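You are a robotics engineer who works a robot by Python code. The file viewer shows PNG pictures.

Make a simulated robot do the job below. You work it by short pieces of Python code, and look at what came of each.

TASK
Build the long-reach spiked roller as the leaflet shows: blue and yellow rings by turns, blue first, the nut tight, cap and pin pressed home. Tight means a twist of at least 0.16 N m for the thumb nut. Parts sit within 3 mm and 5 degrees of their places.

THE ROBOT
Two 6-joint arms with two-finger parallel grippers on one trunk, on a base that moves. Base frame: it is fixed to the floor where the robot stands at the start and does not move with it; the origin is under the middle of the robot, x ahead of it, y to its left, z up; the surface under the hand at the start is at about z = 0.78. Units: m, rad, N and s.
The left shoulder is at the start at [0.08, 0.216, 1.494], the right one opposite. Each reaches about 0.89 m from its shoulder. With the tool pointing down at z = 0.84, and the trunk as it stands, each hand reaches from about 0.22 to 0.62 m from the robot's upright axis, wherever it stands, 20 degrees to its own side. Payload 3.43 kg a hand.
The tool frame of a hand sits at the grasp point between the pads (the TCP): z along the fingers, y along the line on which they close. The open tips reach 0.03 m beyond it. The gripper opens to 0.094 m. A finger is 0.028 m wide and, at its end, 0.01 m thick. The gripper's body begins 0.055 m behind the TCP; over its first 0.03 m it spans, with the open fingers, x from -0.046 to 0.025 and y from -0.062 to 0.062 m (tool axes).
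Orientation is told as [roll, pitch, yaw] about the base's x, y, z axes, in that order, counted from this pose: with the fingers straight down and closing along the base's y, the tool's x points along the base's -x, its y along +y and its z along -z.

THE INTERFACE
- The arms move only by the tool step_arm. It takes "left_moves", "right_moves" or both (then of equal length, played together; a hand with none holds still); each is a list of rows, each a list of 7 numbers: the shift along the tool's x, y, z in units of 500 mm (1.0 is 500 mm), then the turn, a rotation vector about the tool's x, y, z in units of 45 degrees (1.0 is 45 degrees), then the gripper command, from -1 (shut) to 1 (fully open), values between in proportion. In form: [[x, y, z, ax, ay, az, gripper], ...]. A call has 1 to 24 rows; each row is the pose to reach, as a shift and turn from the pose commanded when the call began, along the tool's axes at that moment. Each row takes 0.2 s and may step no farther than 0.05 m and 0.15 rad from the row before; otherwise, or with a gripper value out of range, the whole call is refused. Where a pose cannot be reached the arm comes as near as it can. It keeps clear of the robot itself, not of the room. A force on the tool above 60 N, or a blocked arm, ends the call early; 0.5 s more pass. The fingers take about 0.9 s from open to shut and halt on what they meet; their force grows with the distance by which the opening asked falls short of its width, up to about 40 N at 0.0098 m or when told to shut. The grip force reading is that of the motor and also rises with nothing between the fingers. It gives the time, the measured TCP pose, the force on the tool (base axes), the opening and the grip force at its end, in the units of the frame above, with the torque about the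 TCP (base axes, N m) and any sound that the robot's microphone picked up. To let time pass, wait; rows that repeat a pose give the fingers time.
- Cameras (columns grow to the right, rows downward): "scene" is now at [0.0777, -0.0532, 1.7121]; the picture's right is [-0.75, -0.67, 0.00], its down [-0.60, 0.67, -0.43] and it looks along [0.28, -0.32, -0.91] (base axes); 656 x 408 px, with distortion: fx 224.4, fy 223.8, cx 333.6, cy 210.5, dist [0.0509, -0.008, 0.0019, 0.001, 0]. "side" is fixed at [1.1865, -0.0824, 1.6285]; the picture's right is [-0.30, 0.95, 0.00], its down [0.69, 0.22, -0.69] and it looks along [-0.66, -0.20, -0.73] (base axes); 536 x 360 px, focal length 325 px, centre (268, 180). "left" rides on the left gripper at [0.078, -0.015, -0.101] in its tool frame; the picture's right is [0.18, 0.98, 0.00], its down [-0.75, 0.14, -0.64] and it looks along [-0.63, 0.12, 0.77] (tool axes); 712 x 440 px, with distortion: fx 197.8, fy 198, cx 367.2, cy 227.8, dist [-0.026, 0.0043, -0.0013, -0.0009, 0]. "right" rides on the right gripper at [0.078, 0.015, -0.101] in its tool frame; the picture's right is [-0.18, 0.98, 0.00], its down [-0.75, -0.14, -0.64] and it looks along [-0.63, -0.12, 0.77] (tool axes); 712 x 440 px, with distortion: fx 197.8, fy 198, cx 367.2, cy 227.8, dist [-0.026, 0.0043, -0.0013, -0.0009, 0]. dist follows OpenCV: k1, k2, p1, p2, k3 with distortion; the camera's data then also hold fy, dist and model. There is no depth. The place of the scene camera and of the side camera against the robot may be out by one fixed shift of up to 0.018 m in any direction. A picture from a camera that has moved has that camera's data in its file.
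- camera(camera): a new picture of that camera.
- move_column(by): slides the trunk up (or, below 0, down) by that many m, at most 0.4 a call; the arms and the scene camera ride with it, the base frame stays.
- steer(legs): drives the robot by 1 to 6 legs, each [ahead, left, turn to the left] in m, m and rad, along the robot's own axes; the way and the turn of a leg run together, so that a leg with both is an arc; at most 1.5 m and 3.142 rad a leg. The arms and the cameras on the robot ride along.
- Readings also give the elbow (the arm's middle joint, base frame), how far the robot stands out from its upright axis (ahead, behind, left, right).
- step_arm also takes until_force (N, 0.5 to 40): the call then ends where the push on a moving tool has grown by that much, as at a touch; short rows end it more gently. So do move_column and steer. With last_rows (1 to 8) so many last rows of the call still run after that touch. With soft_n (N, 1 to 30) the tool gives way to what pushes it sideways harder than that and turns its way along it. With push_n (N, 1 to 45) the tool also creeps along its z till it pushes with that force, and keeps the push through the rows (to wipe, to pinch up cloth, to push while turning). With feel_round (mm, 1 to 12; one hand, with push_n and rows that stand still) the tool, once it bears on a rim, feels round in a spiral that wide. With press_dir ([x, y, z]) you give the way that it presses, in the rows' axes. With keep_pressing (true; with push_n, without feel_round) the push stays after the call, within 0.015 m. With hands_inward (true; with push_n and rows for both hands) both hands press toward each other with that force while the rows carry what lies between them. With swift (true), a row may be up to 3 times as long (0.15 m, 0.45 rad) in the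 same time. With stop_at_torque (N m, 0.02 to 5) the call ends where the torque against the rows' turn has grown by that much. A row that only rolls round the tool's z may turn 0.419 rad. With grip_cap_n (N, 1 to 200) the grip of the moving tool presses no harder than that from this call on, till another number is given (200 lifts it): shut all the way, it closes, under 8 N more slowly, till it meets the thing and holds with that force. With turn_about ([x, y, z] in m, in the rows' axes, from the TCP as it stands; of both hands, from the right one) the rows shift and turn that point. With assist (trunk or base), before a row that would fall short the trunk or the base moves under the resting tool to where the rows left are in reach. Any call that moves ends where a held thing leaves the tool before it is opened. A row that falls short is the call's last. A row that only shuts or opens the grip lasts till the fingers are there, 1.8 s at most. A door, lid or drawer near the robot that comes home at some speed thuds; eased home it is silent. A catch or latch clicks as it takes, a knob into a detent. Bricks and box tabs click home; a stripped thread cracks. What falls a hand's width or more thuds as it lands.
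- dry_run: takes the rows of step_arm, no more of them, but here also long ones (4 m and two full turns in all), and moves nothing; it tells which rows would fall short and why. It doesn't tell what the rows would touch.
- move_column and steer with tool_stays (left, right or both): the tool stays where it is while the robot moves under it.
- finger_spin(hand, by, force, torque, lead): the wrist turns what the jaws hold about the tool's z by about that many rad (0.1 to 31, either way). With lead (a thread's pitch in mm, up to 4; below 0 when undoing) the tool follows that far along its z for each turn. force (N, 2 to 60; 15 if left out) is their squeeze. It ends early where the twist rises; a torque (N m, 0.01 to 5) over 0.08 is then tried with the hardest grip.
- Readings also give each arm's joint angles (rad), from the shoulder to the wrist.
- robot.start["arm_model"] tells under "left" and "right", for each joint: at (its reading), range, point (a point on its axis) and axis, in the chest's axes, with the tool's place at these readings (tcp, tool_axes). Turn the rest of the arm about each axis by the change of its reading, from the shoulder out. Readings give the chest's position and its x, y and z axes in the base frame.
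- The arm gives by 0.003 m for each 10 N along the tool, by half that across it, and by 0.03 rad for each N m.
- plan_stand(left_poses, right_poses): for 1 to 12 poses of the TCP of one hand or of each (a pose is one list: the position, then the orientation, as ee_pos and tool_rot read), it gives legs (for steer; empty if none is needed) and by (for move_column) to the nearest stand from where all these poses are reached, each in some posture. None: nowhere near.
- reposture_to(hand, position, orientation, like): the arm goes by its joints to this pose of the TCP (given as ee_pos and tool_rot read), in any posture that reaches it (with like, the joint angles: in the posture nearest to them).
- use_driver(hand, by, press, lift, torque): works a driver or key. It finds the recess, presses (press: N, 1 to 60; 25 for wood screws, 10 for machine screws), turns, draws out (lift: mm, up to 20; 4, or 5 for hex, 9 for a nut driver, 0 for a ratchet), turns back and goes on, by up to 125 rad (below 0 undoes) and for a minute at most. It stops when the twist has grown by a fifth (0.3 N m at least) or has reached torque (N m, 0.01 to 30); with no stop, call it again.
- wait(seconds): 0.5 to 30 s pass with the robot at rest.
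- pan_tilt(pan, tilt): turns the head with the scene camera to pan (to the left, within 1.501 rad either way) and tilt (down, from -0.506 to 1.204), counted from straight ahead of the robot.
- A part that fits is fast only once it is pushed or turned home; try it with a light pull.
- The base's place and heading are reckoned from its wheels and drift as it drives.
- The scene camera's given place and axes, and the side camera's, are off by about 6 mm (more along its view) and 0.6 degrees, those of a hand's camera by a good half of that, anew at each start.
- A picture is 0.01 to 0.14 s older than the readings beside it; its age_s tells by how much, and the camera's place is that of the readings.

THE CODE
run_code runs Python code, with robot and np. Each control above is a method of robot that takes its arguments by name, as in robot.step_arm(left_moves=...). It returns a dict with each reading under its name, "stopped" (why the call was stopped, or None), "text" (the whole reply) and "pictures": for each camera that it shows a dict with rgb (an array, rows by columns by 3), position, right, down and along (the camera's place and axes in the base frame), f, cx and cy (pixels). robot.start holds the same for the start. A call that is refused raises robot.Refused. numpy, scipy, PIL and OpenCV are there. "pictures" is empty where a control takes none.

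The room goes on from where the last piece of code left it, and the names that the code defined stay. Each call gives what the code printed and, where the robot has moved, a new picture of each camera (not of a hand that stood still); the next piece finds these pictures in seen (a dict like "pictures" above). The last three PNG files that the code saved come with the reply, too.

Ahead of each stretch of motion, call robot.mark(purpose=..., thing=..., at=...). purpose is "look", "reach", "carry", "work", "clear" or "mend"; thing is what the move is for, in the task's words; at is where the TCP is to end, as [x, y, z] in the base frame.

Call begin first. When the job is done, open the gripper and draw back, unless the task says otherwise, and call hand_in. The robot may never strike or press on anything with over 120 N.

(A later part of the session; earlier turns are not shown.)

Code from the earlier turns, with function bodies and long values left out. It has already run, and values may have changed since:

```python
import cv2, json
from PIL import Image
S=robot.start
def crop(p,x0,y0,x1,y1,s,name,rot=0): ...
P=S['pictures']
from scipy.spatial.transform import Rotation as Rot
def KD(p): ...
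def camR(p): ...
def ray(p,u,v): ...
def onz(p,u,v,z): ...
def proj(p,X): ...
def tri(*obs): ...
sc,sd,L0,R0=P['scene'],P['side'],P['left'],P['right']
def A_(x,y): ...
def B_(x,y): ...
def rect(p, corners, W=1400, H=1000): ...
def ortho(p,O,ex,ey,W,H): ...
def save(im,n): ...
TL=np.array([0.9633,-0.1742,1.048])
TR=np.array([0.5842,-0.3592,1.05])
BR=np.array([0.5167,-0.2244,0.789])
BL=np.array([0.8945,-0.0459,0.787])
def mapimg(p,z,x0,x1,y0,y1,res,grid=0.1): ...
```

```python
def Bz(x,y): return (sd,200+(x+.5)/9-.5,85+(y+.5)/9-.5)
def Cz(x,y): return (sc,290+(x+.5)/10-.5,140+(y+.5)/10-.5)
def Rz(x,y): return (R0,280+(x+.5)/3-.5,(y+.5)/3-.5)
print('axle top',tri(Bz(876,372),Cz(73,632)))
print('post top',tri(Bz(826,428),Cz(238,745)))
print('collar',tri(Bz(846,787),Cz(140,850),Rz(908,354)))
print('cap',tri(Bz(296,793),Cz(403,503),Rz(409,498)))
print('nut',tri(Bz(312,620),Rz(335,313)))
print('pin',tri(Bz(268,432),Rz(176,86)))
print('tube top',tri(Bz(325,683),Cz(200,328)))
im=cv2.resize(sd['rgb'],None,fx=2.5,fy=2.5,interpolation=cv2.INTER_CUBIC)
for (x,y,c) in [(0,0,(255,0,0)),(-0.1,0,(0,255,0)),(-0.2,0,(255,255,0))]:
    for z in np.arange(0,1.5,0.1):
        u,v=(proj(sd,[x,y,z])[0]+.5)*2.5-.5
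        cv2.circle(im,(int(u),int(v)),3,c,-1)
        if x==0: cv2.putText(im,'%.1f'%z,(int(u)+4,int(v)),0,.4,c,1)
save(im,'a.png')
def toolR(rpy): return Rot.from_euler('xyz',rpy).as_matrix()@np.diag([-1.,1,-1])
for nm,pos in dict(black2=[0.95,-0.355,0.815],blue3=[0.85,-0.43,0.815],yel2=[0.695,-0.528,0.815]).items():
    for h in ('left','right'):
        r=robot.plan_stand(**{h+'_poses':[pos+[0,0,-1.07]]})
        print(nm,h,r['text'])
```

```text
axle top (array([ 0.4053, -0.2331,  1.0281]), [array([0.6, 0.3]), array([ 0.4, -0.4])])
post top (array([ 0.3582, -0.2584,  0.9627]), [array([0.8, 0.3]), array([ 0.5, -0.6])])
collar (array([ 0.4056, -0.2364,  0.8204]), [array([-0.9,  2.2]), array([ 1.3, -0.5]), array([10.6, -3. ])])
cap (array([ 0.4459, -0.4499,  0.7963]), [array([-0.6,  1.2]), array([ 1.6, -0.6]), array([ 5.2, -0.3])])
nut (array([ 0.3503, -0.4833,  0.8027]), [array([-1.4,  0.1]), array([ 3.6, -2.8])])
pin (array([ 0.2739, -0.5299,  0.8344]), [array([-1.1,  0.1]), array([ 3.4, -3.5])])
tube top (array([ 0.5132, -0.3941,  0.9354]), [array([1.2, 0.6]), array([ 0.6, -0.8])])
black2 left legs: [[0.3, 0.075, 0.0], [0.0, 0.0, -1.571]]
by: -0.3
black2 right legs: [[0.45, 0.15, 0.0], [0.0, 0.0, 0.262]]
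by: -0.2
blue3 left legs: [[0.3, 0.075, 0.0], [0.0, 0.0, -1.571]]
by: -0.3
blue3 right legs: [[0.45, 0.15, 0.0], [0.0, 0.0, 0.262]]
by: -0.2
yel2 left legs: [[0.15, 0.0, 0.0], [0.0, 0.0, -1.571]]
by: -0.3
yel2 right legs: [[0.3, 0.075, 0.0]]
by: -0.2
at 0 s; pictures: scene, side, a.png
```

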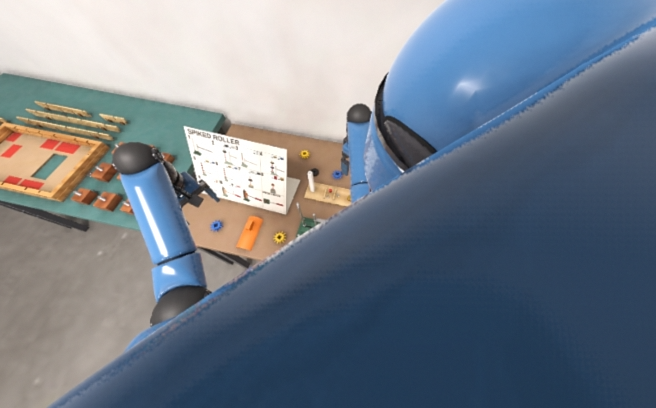

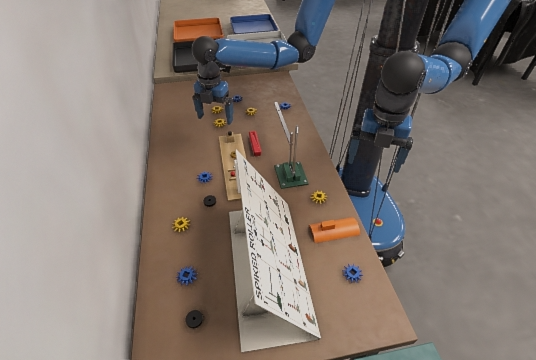

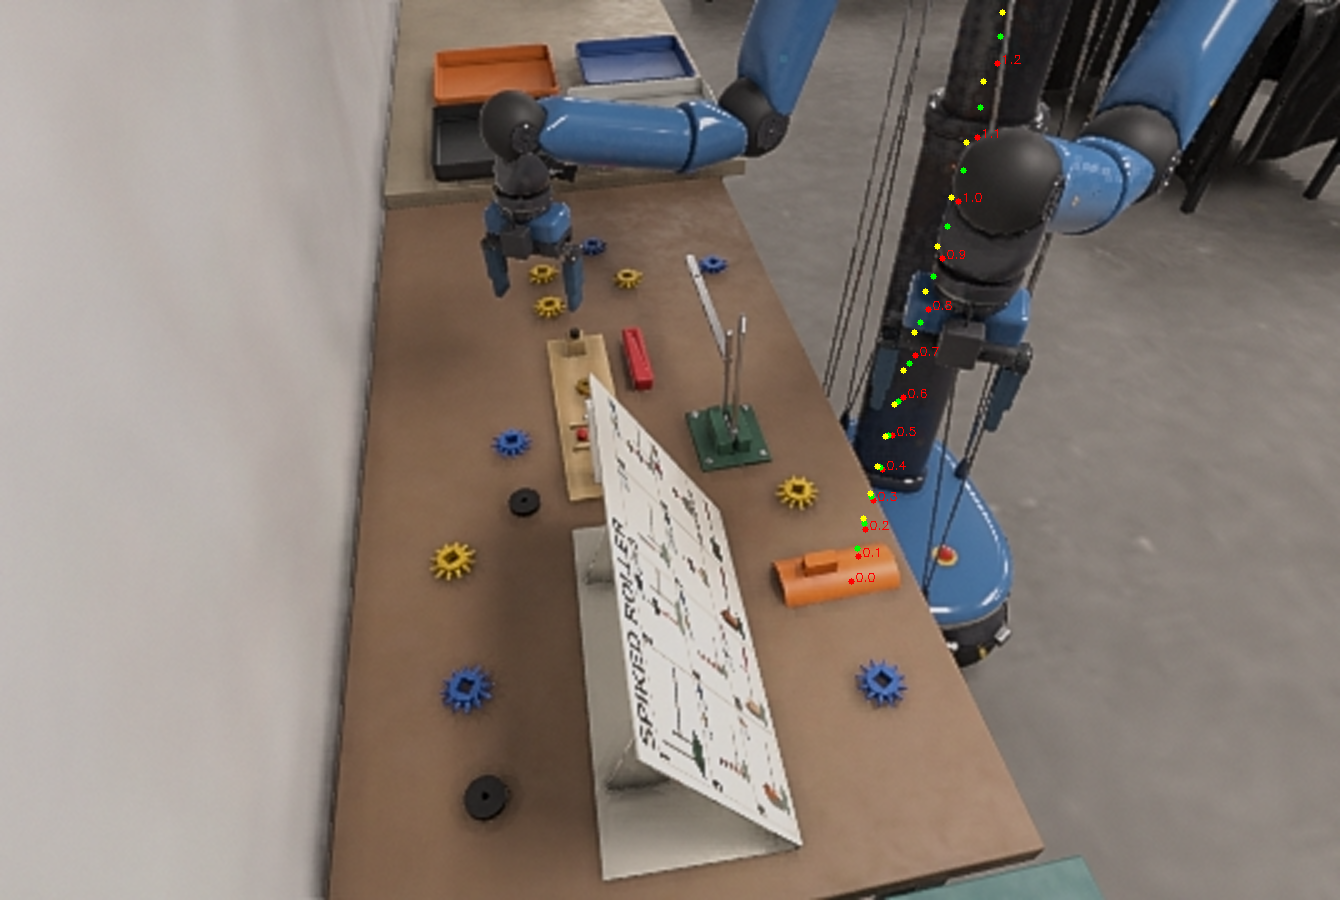

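```python
ST=dict(S)
def pose(h,s=None):
    s=s or ST
    return np.array(s[h+'_ee_pos'],float),toolR(s[h+'_tool_rot'])
p0,Rr=pose('right')
print('cam in tool',Rr.T@(R0['position']-p0)); print(Rr.T@camR(R0))
pl,Rl=pose('left')
print('cam in tool',Rl.T@(L0['position']-pl)); print(Rl.T@camR(L0))
ims=[]
for (cam,pp,RR) in ((R0,p0,Rr),(L0,pl,Rl)):
  for y in (-0.047,0.047):
    res=0.0002
    im=ortho(cam,pp+RR@np.array([-0.035,y,-0.05]),RR@[res,0,0],RR@[0,0,res],350,500).copy()
    for x in np.arange(-0.03,0.031,0.01): u=int((x+0.035)/res); cv2.line(im,(u,0),(u,500),(0,255,255) if abs(x)>1e-6 else (255,0,0),1)
    for z in np.arange(-0.04,0.041,0.01): v=int((z+0.05)/res); cv2.line(im,(0,v),(350,v),(0,255,255) if abs(z)>1e-6 else (255,0,0),1)
    ims.append(im)
save(np.hstack(ims),'a.png')
crop(R0,220,150,520,320,4,'b.png')
crop(sd,170,20,430,200,5,'c.png')
```

```text
cam in tool [ 0.0761  0.0137 -0.1006]
[[-0.1822 -0.754  -0.6311]
 [ 0.9833 -0.1399 -0.1167]
 [-0.0003 -0.6418  0.7669]]
cam in tool [ 0.0773 -0.0145 -0.1013]
[[ 0.1846 -0.7531 -0.6315]
 [ 0.9828  0.1419  0.1181]
 [ 0.0007 -0.6424  0.7663]]
at 0 s; pictures: a.png, b.png, c.png
```

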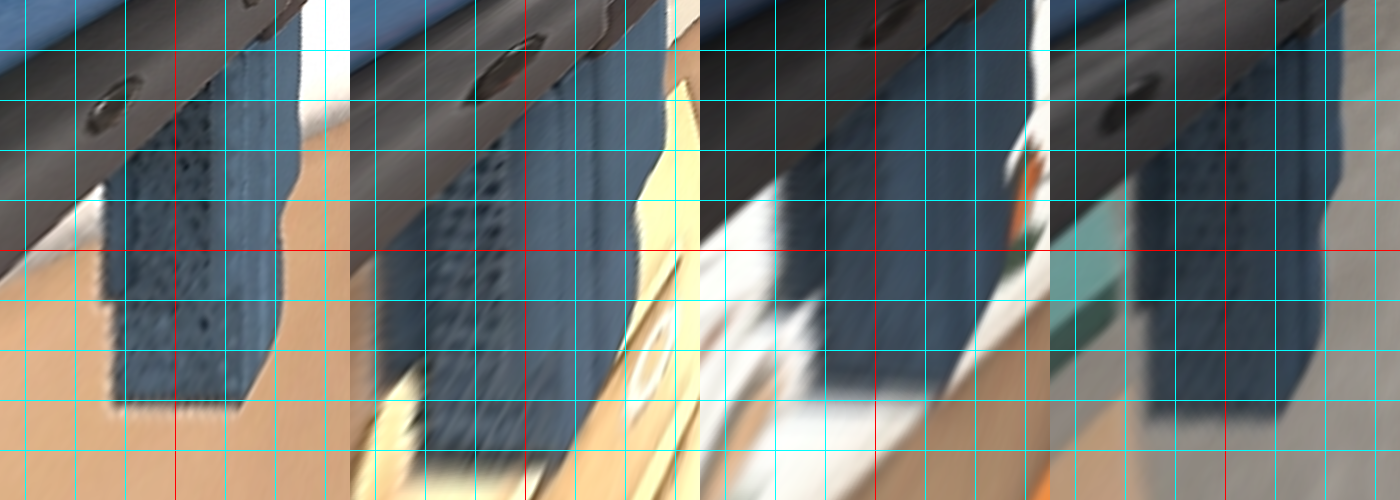

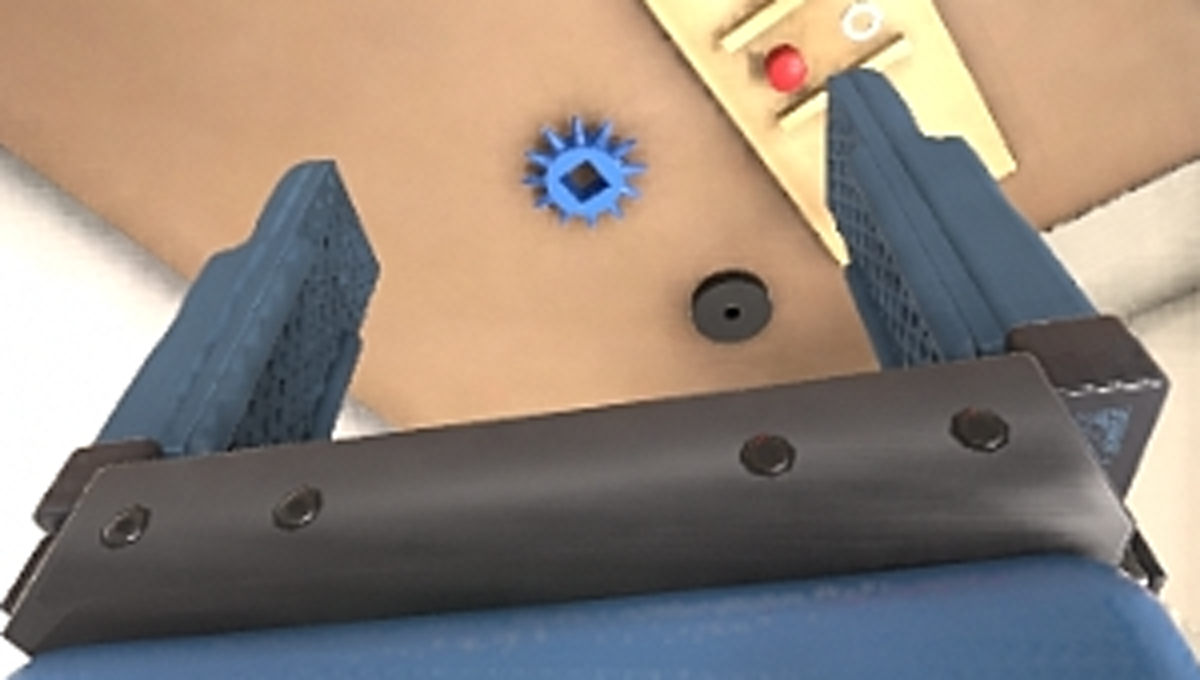

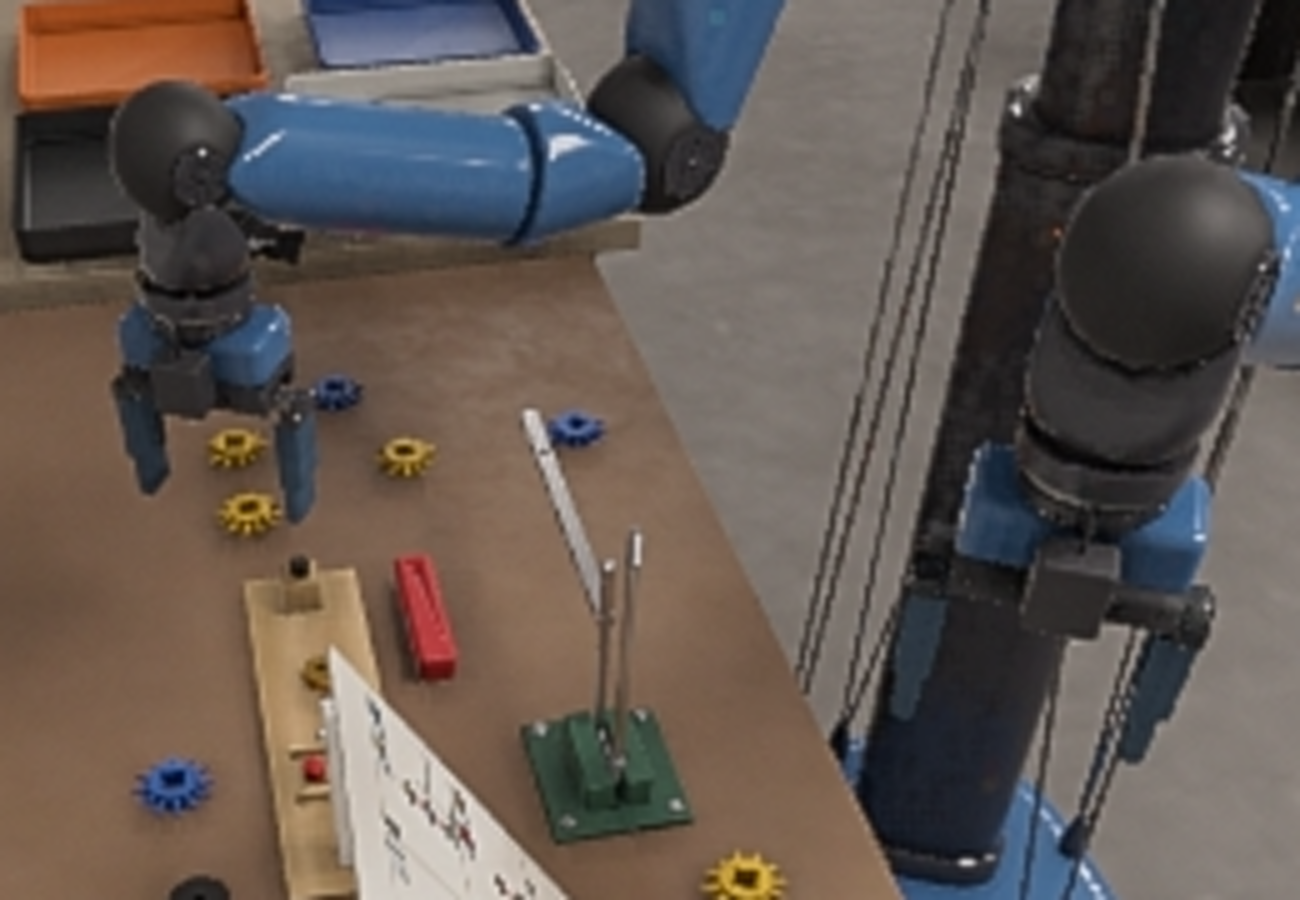

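```python
AM=S['arm_model']
JI=[0,1,3,4,5,6]
def fk(h,q,links=False):
    m=AM[h]; R=np.eye(3); t=np.zeros(3); pts=[]; axs=[]
    for i in range(7):
        a=np.array(m['axis'][i]); p=np.array(m['point'][i])
        pts.append(R@p+t)
        if i==2: axs.append(np.zeros(3)); continue
        a=a/np.linalg.norm(a); axs.append(R@a)
        th=q[i]-m['at'][i]; Kx=np.array([[0,-a[2],a[1]],[a[2],0,-a[0]],[-a[1],a[0],0]])
        Ri=np.eye(3)+np.sin(th)*Kx+(1-np.cos(th))*Kx@Kx
        t=R@(p-Ri@p)+t; R=R@Ri
    P_=R@np.array(m['tcp'])+t; Rt=R@np.array(m['tool_axes']).T
    return (P_,Rt,np.array(pts),np.array(axs)) if links else (P_,Rt)
def ik(h,p,R,q0,iters=60):
    q=np.array(q0,float); rg=np.array(AM[h]['range'])
    for it in range(iters):
        P_,Rt,pts,axs=fk(h,q,True)
        e=np.r_[p-P_,0.2*Rot.from_matrix(R@Rt.T).as_rotvec()]
        if np.linalg.norm(e)<2e-5: break
        J=np.array([np.r_[np.cross(axs[i],P_-pts[i]),0.2*axs[i]] for i in JI]).T
        dq=J.T@np.linalg.solve(J@J.T+1e-5*np.eye(6),e)
        dq*=min(1,0.4/np.abs(dq).max())
        q[JI]+=dq; q=np.clip(q,rg[:,0],rg[:,1])
    return q,np.linalg.norm(e)
def Rz_(a): return Rot.from_euler('z',a).as_matrix()
def ikw(h,p,R,stand,q0=None):
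    # stand: x,y,heading,chest z
    Rc=Rz_(stand[2]); c=np.array([stand[0],stand[1],stand[3]])
    pc=Rc.T@(np.array(p)-c); Rc_=Rc.T@R
    if q0 is None:
        sh=np.array(AM[h]['point'][1]); w=pc-0.205*Rc_[:,2]; az=np.arctan2(w[1]-sh[1],w[0]-sh[0])
        best=None
        for q7 in (0,2,-2):
            q,e=ik(h,pc,Rc_,[az if h=='left' else -az,0.3,0,1.3,0,-1.2,q7])
            if best is None or e<best[1]: best=(q,e)
            if e<1e-4: break
        q,e=best
    else: q,e=ik(h,pc,Rc_,q0)
    pts=fk(h,q,True)[2]@Rc.T+c
    return q,e,pts
TA=np.radians(26.5)
eu=np.array([np.cos(TA),np.sin(TA),0]); ed=np.array([np.sin(TA),-np.cos(TA),0]); ez=np.array([0,0,1.])
def ud(X): X=np.array(X); return np.array([X[:2]@eu[:2],X[:2]@ed[:2]]+list(X[2:]))
def W_(u,d,z=0): return u*eu+d*ed+z*ez
parts=dict(axle=(0.4053,-0.2335),post=(0.358,-0.258),b1=(0.70,0.008),y1=(0.456,-0.137),guard=(0.565,-0.06),k1=(0.577,-0.4815),b2=(0.483,-0.541),y2=(0.695,-0.528),b3=(0.85,-0.43),k2=(0.95,-0.355),b4=(-0.04,-0.385),y3=(0.045,-0.52),b5=(-0.03,-0.615),y4=(0.075,-0.67),y5=(0.165,-0.62),tube=(0.513,-0.394),cap=(0.446,-0.45),nut=(0.35,-0.483),pin=(0.274,-0.53),handle=(0.25,-0.43),TL=TL[:2],TR=TR[:2],BL=BL[:2],BR=BR[:2])
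for k,v in parts.items(): print(k,ud(v))
for px in [(289,71),(417,340),(153,85),(134,359)]: print(px,onz(sd,*px,0.78),ud(onz(sd,*px,0.78)))
def Rgrip(az,tilt=0.):
    # az: heading of tool -x (camera is behind); tilt>0: fingers lean toward az (camera below)
    return Rz_(az)@Rot.from_euler('y',-tilt).as_matrix()@np.diag([-1.,1,-1])
print(Rgrip(0,0.5))
```

```text
axle [0.2585 0.3898]
post [0.2053 0.3906]
b1 [0.63   0.3052]
y1 [0.347  0.3261]
guard [0.4789 0.3058]
k1 [0.3015 0.6884]
b2 [0.1909 0.6997]
y2 [0.3864 0.7826]
b3 [0.5688 0.7641]
k2 [0.6918 0.7416]
b4 [-0.2076  0.3267]
y3 [-0.1918  0.4854]
b5 [-0.3013  0.537 ]
y4 [-0.2318  0.6331]
y5 [-0.129   0.6285]
tube [0.2833 0.5815]
cap [0.1984 0.6017]
nut [0.0977 0.5884]
pin [0.0087 0.5966]
handle [0.0319 0.4964]
TL [0.7844 0.5857]
TR [0.3625 0.5821]
BL [0.78   0.4402]
BR [0.3623 0.4314]
(289, 71) [-0.3651 -0.4511  0.78  ] [-0.5281  0.2408  0.78  ]
(417, 340) [0.8279 0.1886 0.78  ] [0.8251 0.2007 0.78  ]
(153, 85) [-0.028  -1.0604  0.78  ] [-0.4982  0.9365  0.78  ]
(134, 359) [ 1.0716 -0.4502  0.78  ] [0.7581 0.881  0.78  ]
[[-0.8776  0.      0.4794]
 [ 0.      1.      0.    ]
 [-0.4794  0.     -0.8776]]
at 0 s; pictures: none, as the robot has not moved
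```

```python
TA=np.radians(28)
eu=np.array([np.cos(TA),np.sin(TA),0]); ed=np.array([np.sin(TA),-np.cos(TA),0])
for z in (0.1,0.15,0.2,0.25,0.3):
    print(z,[onz(sd,x/2.5,y/2.5,z)[:2] for x,y in [(890,487),(945,553),(1012,590),(950,624),(960,472),(850,425),(927,592)]])
crop(sd,320,130,420,280,8,'a.png')
crop(sc,130,220,300,330,6,'b.png')
for k,v in parts.items(): print(k,ud(v),end='; ')
```

```text
0.1 [array([-0.2338,  0.0465]), array([-0.0684,  0.1922]), array([-0.0092,  0.3424]), array([0.1208, 0.2168]), array([-0.337 ,  0.2093]), array([-0.4224, -0.0817]), array([0.0526, 0.1621])]
0.15 [array([-0.1874,  0.0423]), array([-0.0273,  0.1832]), array([0.0299, 0.3285]), array([0.1557, 0.207 ]), array([-0.2872,  0.1997]), array([-0.3698, -0.0817]), array([0.0897, 0.1541])]
0.2 [array([-0.1409,  0.0381]), array([0.0137, 0.1742]), array([0.069 , 0.3146]), array([0.1905, 0.1972]), array([-0.2373,  0.1902]), array([-0.3171, -0.0817]), array([0.1268, 0.1461])]
0.25 [array([-0.0944,  0.0339]), array([0.0548, 0.1653]), array([0.1081, 0.3007]), array([0.2254, 0.1874]), array([-0.1875,  0.1807]), array([-0.2645, -0.0817]), array([0.1639, 0.1381])]
0.3 [array([-0.048 ,  0.0296]), array([0.0958, 0.1563]), array([0.1473, 0.2868]), array([0.2603, 0.1776]), array([-0.1377,  0.1711]), array([-0.2119, -0.0818]), array([0.201 , 0.1301])]
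axle [0.2482 0.3964]; post [0.195  0.3959]; b1 [0.6218 0.3216]; y1 [0.3383 0.335 ]; guard [0.4707 0.3182]; k1 [0.2834 0.696 ]; b2 [0.1725 0.7044]; y2 [0.3658 0.7925]; b3 [0.5486 0.7787]; k2 [0.6721 0.7594]; b4 [-0.2161  0.3212]; y3 [-0.2044  0.4803]; b5 [-0.3152  0.5289]; y4 [-0.2483  0.6268]; y5 [-0.1454  0.6249]; tube [0.268  0.5887]; cap [0.1825 0.6067]; nut [0.0823 0.5908]; pin [-0.0069  0.5966]; handle [0.0189 0.497 ]; TL [0.7688 0.6061]; TR [0.3472 0.5914]; BL [0.7682 0.4605]; BR [0.3509 0.4407];
at 0 s; pictures: a.png, b.png
```

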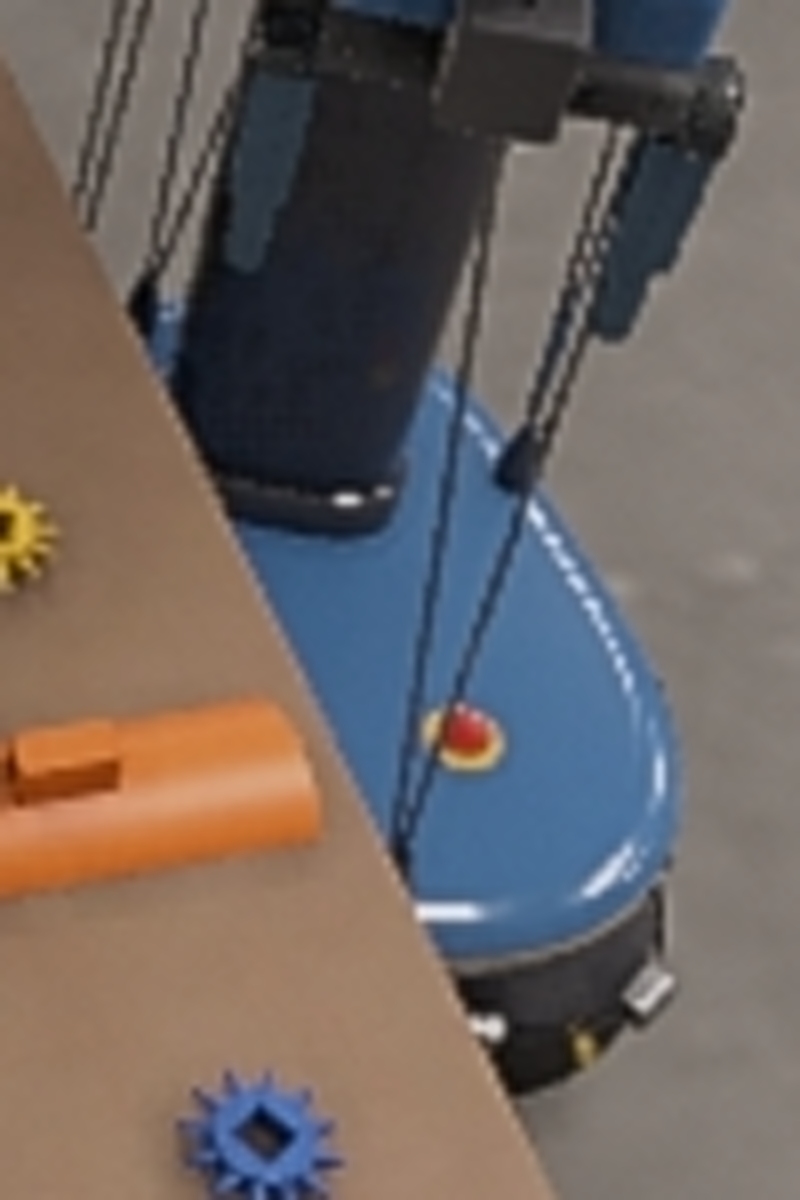

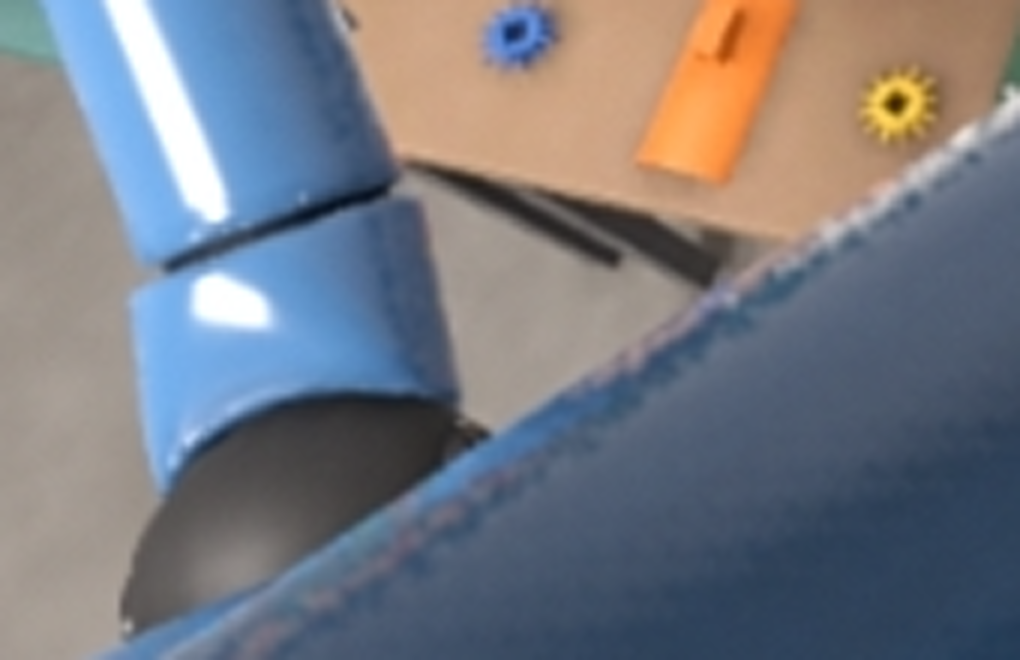

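```python
sh=np.array([0.08,-0.2155])
for tilt in (0,15,30,45):
  print('tilt',tilt)
  for r in (0.2,0.25,0.3,0.35,0.4,0.45,0.5,0.55,0.6,0.65,0.7):
    ok=[]
    q=np.array([0,0.3,0,1.3,0,-1.4,0])
    for z in np.arange(0.78,1.35,0.01):
        q2,e=ik('right',np.array([sh[0]+r,sh[1],z-1.494]),Rgrip(0,np.radians(tilt)),q,40)
        if e<2e-4: ok.append(z); q=q2
    print('  r',r,(round(min(ok),2),round(max(ok),2)) if ok else None,end='')
  print()
for px in [(130+620/6,220+262/6),(130+715/6,220+283/6),(130+718/6,220+235/6)]: print(ud(onz(sc,*px,0.0)))
for px in [(400,237)]: print([ud(onz(L0,*px,z)) for z in (0.7,0.6,0.5)])
print([ud(onz(L0,*px,0)) for px in [(570,202),(550,252)]])
print(tri((sd,433,343),(R0,674,275)))
```

```text
tilt 0
  r 0.2 (np.float64(0.78), np.float64(1.04))  r 0.25 (np.float64(0.78), np.float64(1.02))  r 0.3 (np.float64(0.78), np.float64(1.02))  r 0.35 (np.float64(0.78), np.float64(1.02))  r 0.4 (np.float64(0.78), np.float64(1.03))  r 0.45 (np.float64(0.78), np.float64(1.05))  r 0.5 (np.float64(0.83), np.float64(1.08))  r 0.55 (np.float64(0.89), np.float64(1.12))  r 0.6 (np.float64(0.97), np.float64(1.17))  r 0.65 (np.float64(1.08), np.float64(1.27))  r 0.7 None
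tilt 15
  r 0.2 (np.float64(0.78), np.float64(1.07))  r 0.25 (np.float64(0.78), np.float64(1.11))  r 0.3 (np.float64(0.78), np.float64(1.1))  r 0.35 (np.float64(0.78), np.float64(1.1))  r 0.4 (np.float64(0.78), np.float64(1.11))  r 0.45 (np.float64(0.78), np.float64(1.13))  r 0.5 (np.float64(0.78), np.float64(1.15))  r 0.55 (np.float64(0.83), np.float64(1.18))  r 0.6 (np.float64(0.89), np.float64(1.23))  r 0.65 (np.float64(0.97), np.float64(1.31))  r 0.7 (np.float64(1.08), np.float64(1.35))
tilt 30
  r 0.2 (np.float64(0.78), np.float64(1.06))  r 0.25 (np.float64(0.78), np.float64(1.09))  r 0.3 (np.float64(0.78), np.float64(1.13))  r 0.35 (np.float64(0.78), np.float64(1.19))  r 0.4 (np.float64(0.78), np.float64(1.2))  r 0.45 (np.float64(0.78), np.float64(1.21))  r 0.5 (np.float64(0.78), np.float64(1.24))  r 0.55 (np.float64(0.8), np.float64(1.27))  r 0.6 (np.float64(0.85), np.float64(1.32))  r 0.65 (np.float64(0.91), np.float64(1.35))  r 0.7 (np.float64(0.99), np.float64(1.35))
tilt 45
  r 0.2 (np.float64(0.78), np.float64(1.08))  r 0.25 (np.float64(0.78), np.float64(1.1))  r 0.3 (np.float64(0.78), np.float64(1.13))  r 0.35 (np.float64(0.78), np.float64(1.17))  r 0.4 (np.float64(0.78), np.float64(1.26))  r 0.45 (np.float64(0.78), np.float64(1.3))  r 0.5 (np.float64(0.78), np.float64(1.33))  r 0.55 (np.float64(0.8), np.float64(1.35))  r 0.6 (np.float64(0.84), np.float64(1.35))  r 0.65 (np.float64(0.89), np.float64(1.35))  r 0.7 (np.float64(0.95), np.float64(1.35))
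[0.861  0.2569 0.    ]
[0.7362 0.2597 0.    ]
[0.7565 0.3162 0.    ]
[array([0.9035, 0.2957, 0.7   ]), array([0.9979, 0.3016, 0.6   ]), array([1.0924, 0.3075, 0.5   ])]
[array([ 1.6017, -0.9365,  0.    ]), array([ 2.1656, -0.9418,  0.    ])]
(array([0.8469, 0.2039, 0.8102]), [array([-4.8,  3.1]), array([ 9.5, -0.1])])
at 0 s; pictures: none, as the robot has not moved
```

```python
def avgpic(cam,n=6):
    ps=[robot.camera(camera=cam)['pictures'][cam] for i in range(n)]
    p=dict(ps[-1]); p['rgb']=np.clip(np.mean([q['rgb'].astype(float) for q in ps],0)+.5,0,255).astype(np.uint8)
    p['spread']=np.std([q['position'] for q in ps],0)
    return p
R0a=avgpic('right'); print(R0a['spread'],R0a['position'])
def udmap(p,z,u0,u1,d0,d1,res,grid=0.02):
    # picture as the robot sees the table: +u to the left, +d up
    W=int((u1-u0)/res);H=int((d1-d0)/res)
    im=ortho(p,W_(u1,d1,z),-eu*res,-ed*res,W,H).copy()
    if grid:
        ov=im.copy()
        for x in np.arange(np.ceil(u0/grid)*grid,u1,grid):
            a=int(round((u1-x)/res)); cv2.line(ov,(a,0),(a,H),(0,255,255),1); cv2.putText(im,'%.3f'%x,(a+2,12),0,.4,(255,0,0),1); cv2.putText(ov,'%.3f'%x,(a+2,12),0,.4,(255,0,0),1)
        for y in np.arange(np.ceil(d0/grid)*grid,d1,grid):
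            v=int(round((d1-y)/res)); cv2.line(ov,(0,v),(W,v),(0,255,255),1); cv2.putText(im,'%.3f'%y,(2,v-2),0,.4,(255,0,0),1); cv2.putText(ov,'%.3f'%y,(2,v-2),0,.4,(255,0,0),1)
        im=cv2.addWeighted(im,.7,ov,.3,0)
    return im
save(udmap(R0a,0.787,-0.06,0.32,0.46,0.76,0.0003),'a.png')
save(udmap(R0a,0.787,0.1,0.24,0.55,0.65,0.00012,0.01),'b.png')
```

```text
[0. 0. 0.] [ 0.3073 -0.5117  1.0998]
at 0 s; pictures: a.png, b.png
```

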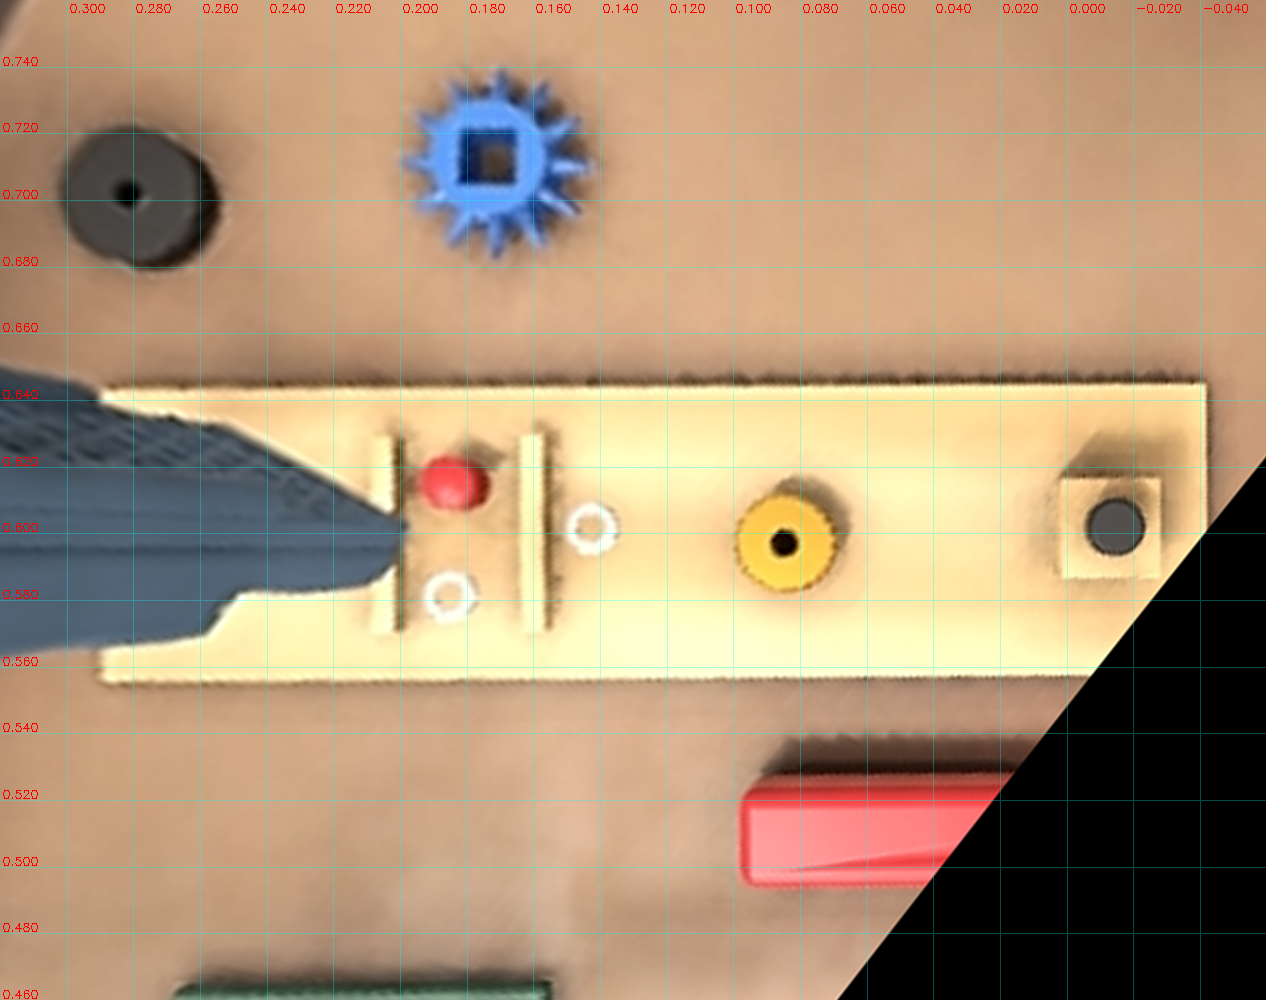

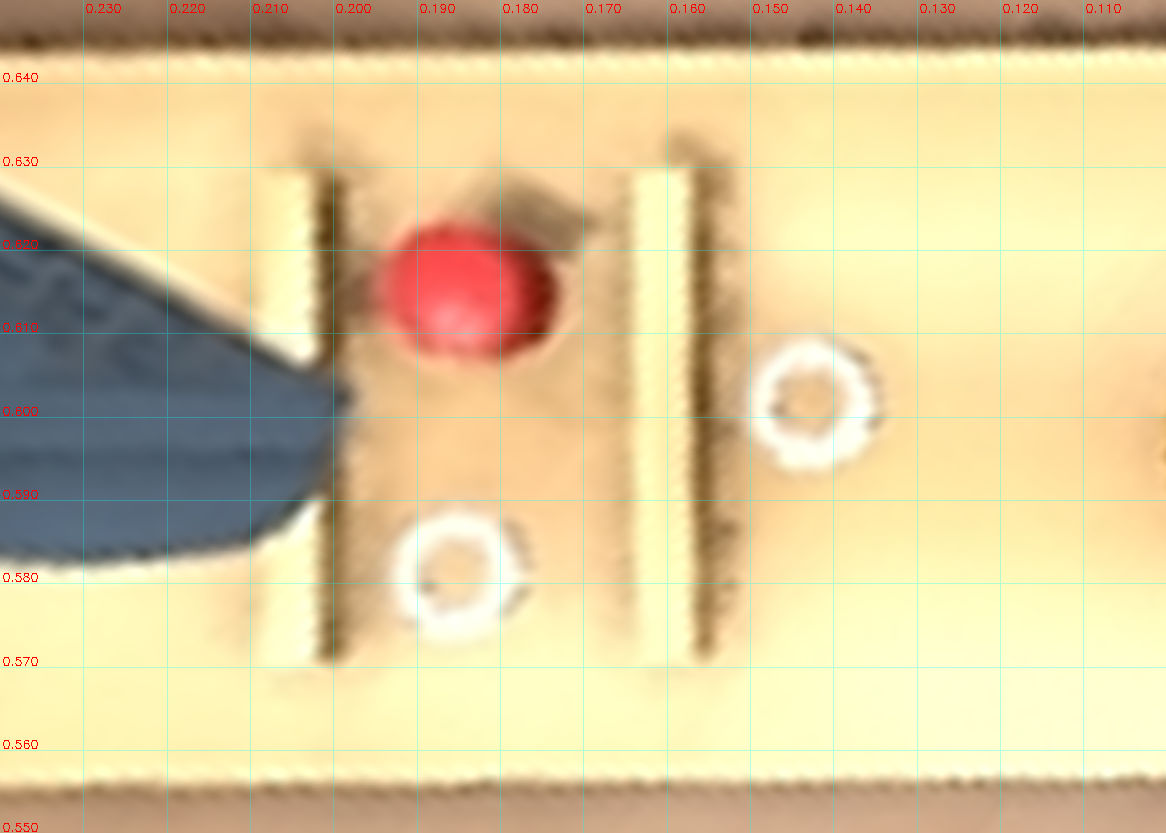

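```python
from scipy.interpolate import PchipInterpolator
LOG=[]; PICS=[]
GR={'left':1.0,'right':1.0}
def g_of(w): return float(np.clip(2*w/0.094-1,-1,1))
def upd(r,tag=''):
    ST.update({k:v for k,v in r.items() if k!='pictures'})
    LOG.append((tag,{k:v for k,v in r.items() if k!='pictures'}))
    return r
def stand():
    c=ST['chest position']; a=np.array(ST['chest axes']); return np.array([c[0],c[1],np.arctan2(a[0][1],a[0][0]),c[2]])
def path(p0,R0_,wps,vmax=0.045,wmax=0.135,ease=True,blend=True):
    # wps: list of (p,R); returns list of (p,R) rows on a smooth path
    Ps=[np.array(p0,float)]+[np.array(w[0],float) for w in wps]; Rs=[R0_]+[w[1] for w in wps]
    seg=[max(np.linalg.norm(Ps[i+1]-Ps[i])/vmax,Rot.from_matrix(Rs[i].T@Rs[i+1]).magnitude()/wmax,1e-3) for i in range(len(wps))]
    s=np.r_[0,np.cumsum(seg)]
    fp=PchipInterpolator(s,np.array(Ps)) if (blend and len(Ps)>2) else (lambda t:np.stack([np.interp(t,s,np.array(Ps)[:,k]) for k in range(3)],-1))
    from scipy.spatial.transform import Slerp
    fr=Slerp(s,Rot.from_matrix(np.array(Rs)))
    t=np.linspace(0,s[-1],400); PP=fp(t); RR=fr(t)
    c=np.r_[0,np.cumsum(np.maximum(np.maximum(np.linalg.norm(np.diff(PP,axis=0),axis=1)/vmax,(RR[:-1].inv()*RR[1:]).magnitude()/wmax),1e-9))]
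    n=max(1,int(np.ceil(c[-1]-1e-6)))
    while True:
        w=np.ones(n)
        if ease and n>=2: w[-1]=0.45
        if ease and n>=4: w[0]=0.55; w[-2]=0.8; w[-1]=0.35
        if w.sum()>=c[-1]-1e-6: break
        n+=1
    tt=np.clip(np.interp(np.cumsum(w)/w.sum()*c[-1],c,t),0,s[-1])
    return [(fp(np.array([x]))[0],fr(x).as_matrix()) for x in tt]
def rows_of(p0,R0_,pl,g):
    g=np.broadcast_to(g,(len(pl),))
    return [list(map(float,np.r_[R0_.T@(p-p0)/0.5,Rot.from_matrix(R0_.T@R).as_rotvec()/(np.pi/4),gg])) for (p,R),gg in zip(pl,g)]
def brief(r,hs=('left','right')):
    print('t',r['time'],'stopped',r['stopped'],'chest z',r['chest position'][2], {k:v for k,v in r.items() if 'sound' in k or 'heard' in k})
    for h in hs: print(' ',h,'ud',ud(r[h+'_ee_pos']),'rot',r[h+'_tool_rot'],'F',r[h+'_wrist_force'],'T',r[h+'_torque'],'open',r[h+'_opening'],'grip',r[h+'_finger_force'],'q',r[h+'_joint angles'])
    extra=[l for l in r['text'].split('\n') if not any(l.startswith(k) for k in ('time','left_','right_','trunk travel','robot x','stands out','chest','head pan'))]
    if extra: print('  >>',extra)
def checkpath(h,pl,st=None,q=None):
    st=stand() if st is None else st
    q=np.array(ST[h+'_joint angles']) if q is None else q; out=[]
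    for p,R in pl:
        q,e,pts=ikw(h,p,R,st,q); out.append((q,e,pts))
    rg=np.array(AM[h]['range'])[JI]
    Q=np.array([o[0][JI] for o in out])
    print(h,'rows',len(pl),'max err %.4f'%max(o[1] for o in out),'min margin',np.minimum(Q-rg[:,0],rg[:,1]-Q).min(0).round(2),'end q',out[-1][0].round(2))
    return out
def play(plans,grips={},**kw):
    # plans: {hand:[(p,R)..]}; grips: {hand: value or list}
    n=max(len(v) for v in plans.values()); base={h:pose(h) for h in plans}; G={}
    for h in plans:
        g=grips.get(h,GR[h]); g=list(np.broadcast_to(g,(len(plans[h]),)))
        G[h]=g+[g[-1]]*(n-len(g)); plans[h]=plans[h]+[plans[h][-1]]*(n-len(plans[h]))
    k=int(np.ceil(n/24)); cuts=np.linspace(0,n,k+1).astype(int)
    for a,b in zip(cuts[:-1],cuts[1:]):
        args={h+'_moves':rows_of(*base[h],plans[h][a:b],G[h][a:b]) for h in plans}
        r=upd(robot.step_arm(**args,**kw),'play')
        for h in plans: base[h]=plans[h][b-1]; GR[h]=G[h][b-1]
        if r['stopped']: break
    return r
def snap(h,n=4,tag=''):
    p=avgpic(h,n); p['st']=dict(ST); p['hand']=h; p['tag']=tag; PICS.append(p); return p
R0a['st']=dict(ST);R0a['hand']='right';R0a['tag']='start';PICS.append(R0a)
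L0a=snap('left',6,'start'); sd0=avgpic('side',8); sc0=avgpic('scene',8)
def leg_to(x,y,th):
    s=stand(); d=Rz_(-s[2])[:2,:2]@(np.array([x,y])-s[:2]); a=th-s[2]
    V=np.array([[np.sin(a)/a,-(1-np.cos(a))/a],[(1-np.cos(a))/a,np.sin(a)/a]]) if abs(a)>1e-4 else np.eye(2)
    return list(map(float,np.r_[np.linalg.solve(V,d),a]))
tgt=(np.array([0.715,0.225,1.12]),Rgrip(np.radians(-40),np.radians(42)))
pl=path(*pose('left'),[tgt]); o=checkpath('left',pl)
c1=W_(-0.075,-0.01); print(leg_to(c1[0],c1[1],np.radians(-22)))
if max(x[1] for x in o)<1e-3:
    robot.mark(purpose='look',thing='leaflet',at=list(tgt[0]))
    r=play({'left':pl}); brief(r); print(r.keys()); print(r['pictures'].keys())
    snap('left',4,'park')
    robot.mark(purpose='reach',thing='washer',at=list(ST['right_ee_pos']))
    r=upd(robot.steer(legs=[leg_to(c1[0],c1[1],np.radians(-22))],tool_stays='right')); brief(r); print(stand(),r['robot x, y, heading'])
```

```text
left rows 9 max err 0.0000 min margin [1.45 1.57 1.01 2.31 0.05 2.16] end q [ 0.18  0.56  0.    1.33  0.55 -1.4  -0.84]
[-0.06637121073734456, -0.038301714820482745, -0.3839724354387525]
t 2.4 stopped None chest z 1.494 {}
  left ud [0.7387 0.1388 1.1209] rot [0.003, -0.733, -0.699] F [-1.2, 0.9, 0.3] T [0.01, 0.02, 0.01] open 0.0937 grip 0.1 q [0.18, 0.572, 0.0, 1.314, 0.548, -1.391, -0.838]
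  right ud [0.0921 0.6441 0.9988] rot [0.0, 0.0, 0.0] F [0.1, -0.2, -0.7] T [0.01, -0.01, -0.01] open 0.0938 grip 0.1 q [0.796, 0.23, 0.0, 1.632, 0.0, -1.862, -0.796]
  >> ["left joints allow a turn about the tool's z of: [2.094, -3.84]"]
dict_keys(['stopped', 'text', 'time', 'left_ee_pos', 'left_tool_rot', 'left_wrist_force', 'left_torque', 'left_opening', 'left_finger_force', 'left_joint angles', 'left_elbow', 'right_ee_pos', 'right_tool_rot', 'right_wrist_force', 'right_torque', 'right_opening', 'right_finger_force', 'right_joint angles', 'right_elbow', "left joints allow a turn about the tool's z of", 'trunk travel left (down, up)', 'robot x, y, heading', 'stands out', 'chest position', 'chest axes', 'head pan, tilt', 'pictures'])
dict_keys([])
t 6.3 stopped None chest z 1.4931 {}
  left ud [0.5533 0.4011 1.12  ] rot [0.003, -0.734, -1.097] F [0.2, -0.7, 0.4] T [-0.03, 0.03, -0.01] open 0.0937 grip 0.0 q [0.182, 0.572, 0.0, 1.314, 0.55, -1.393, -0.84]
  right ud [0.0843 0.6449 0.9983] rot [0.002, 0.003, -0.014] F [-0.3, -0.4, -0.5] T [0.01, 0.02, -0.04] open 0.0938 grip 0.0 q [0.147, 0.532, 0.0, 1.169, 0.002, -1.705, -0.531]
[-0.0726 -0.024  -0.3966  1.4931] [-0.0694, -0.0229, -0.396]
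at 6 s; pictures: scene, right, left, side
```

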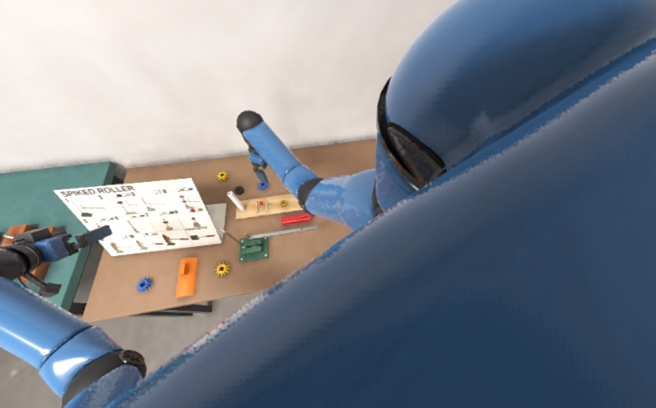

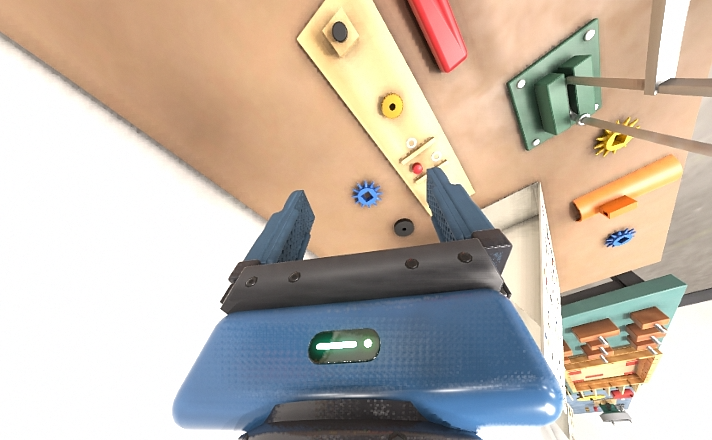

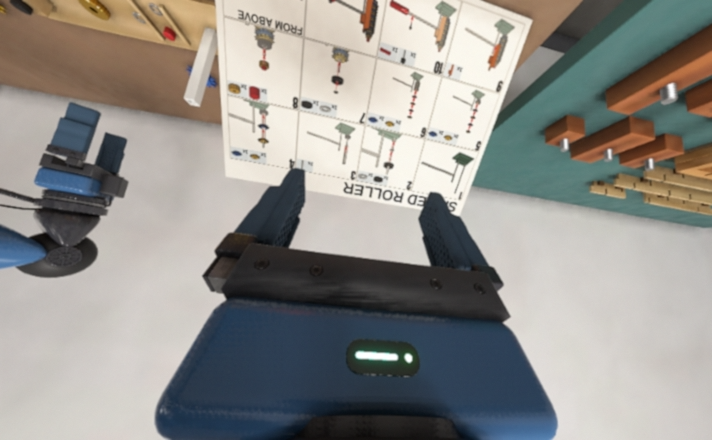

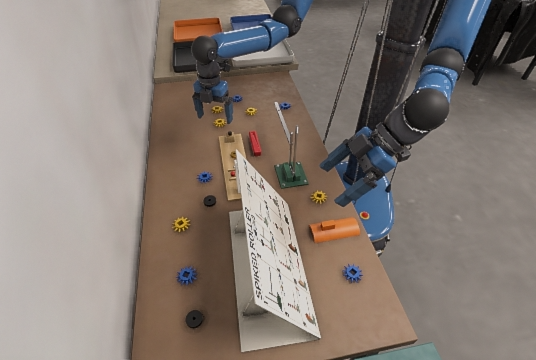

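```python
L1=snap('left',10,'leaf'); R1=snap('right',6,'stand1'); sd1=avgpic('side',8); sc1=avgpic('scene',8)
for p in PICS:
    pp,RR=pose(p['hand'],p['st']); print(p['hand'],p['tag'],RR.T@(p['position']-pp),Rot.from_matrix(RR.T@camR(p)).as_rotvec())
print(sd1['position'],sd1['along'],sd0['position'],sd0['along'])
im=ortho(L1,TL+[-0.012,-0.012,0.0],(TR-TL)/1400,(BL-TL)/1000,1450,1000)
bl=cv2.GaussianBlur(im,(0,0),5); im=cv2.addWeighted(im,2.2,bl,-1.2,0)
save(im,'a.png')
crop(L1,200,0,540,230,4,'b.png',2)
crop(L1,0,70,260,290,4,'c.png',2)
```

```text
right start [ 0.0761  0.0137 -0.1006] [-0.5062 -0.6081  1.6746]
left start [ 0.0773 -0.0145 -0.1013] [-0.5803 -0.4823  1.3245]
left park [ 0.0759 -0.0141 -0.1012] [-0.5812 -0.4808  1.3259]
left leaf [ 0.078  -0.016  -0.1017] [-0.5794 -0.4803  1.3236]
right stand1 [ 0.0779  0.014  -0.1023] [-0.507  -0.6083  1.6733]
[ 1.1866 -0.0825  1.6285] [-0.6554 -0.2047 -0.727 ] [ 1.1865 -0.0824  1.6285] [-0.6554 -0.2047 -0.727 ]
at 6 s; pictures: a.png, b.png, c.png
```

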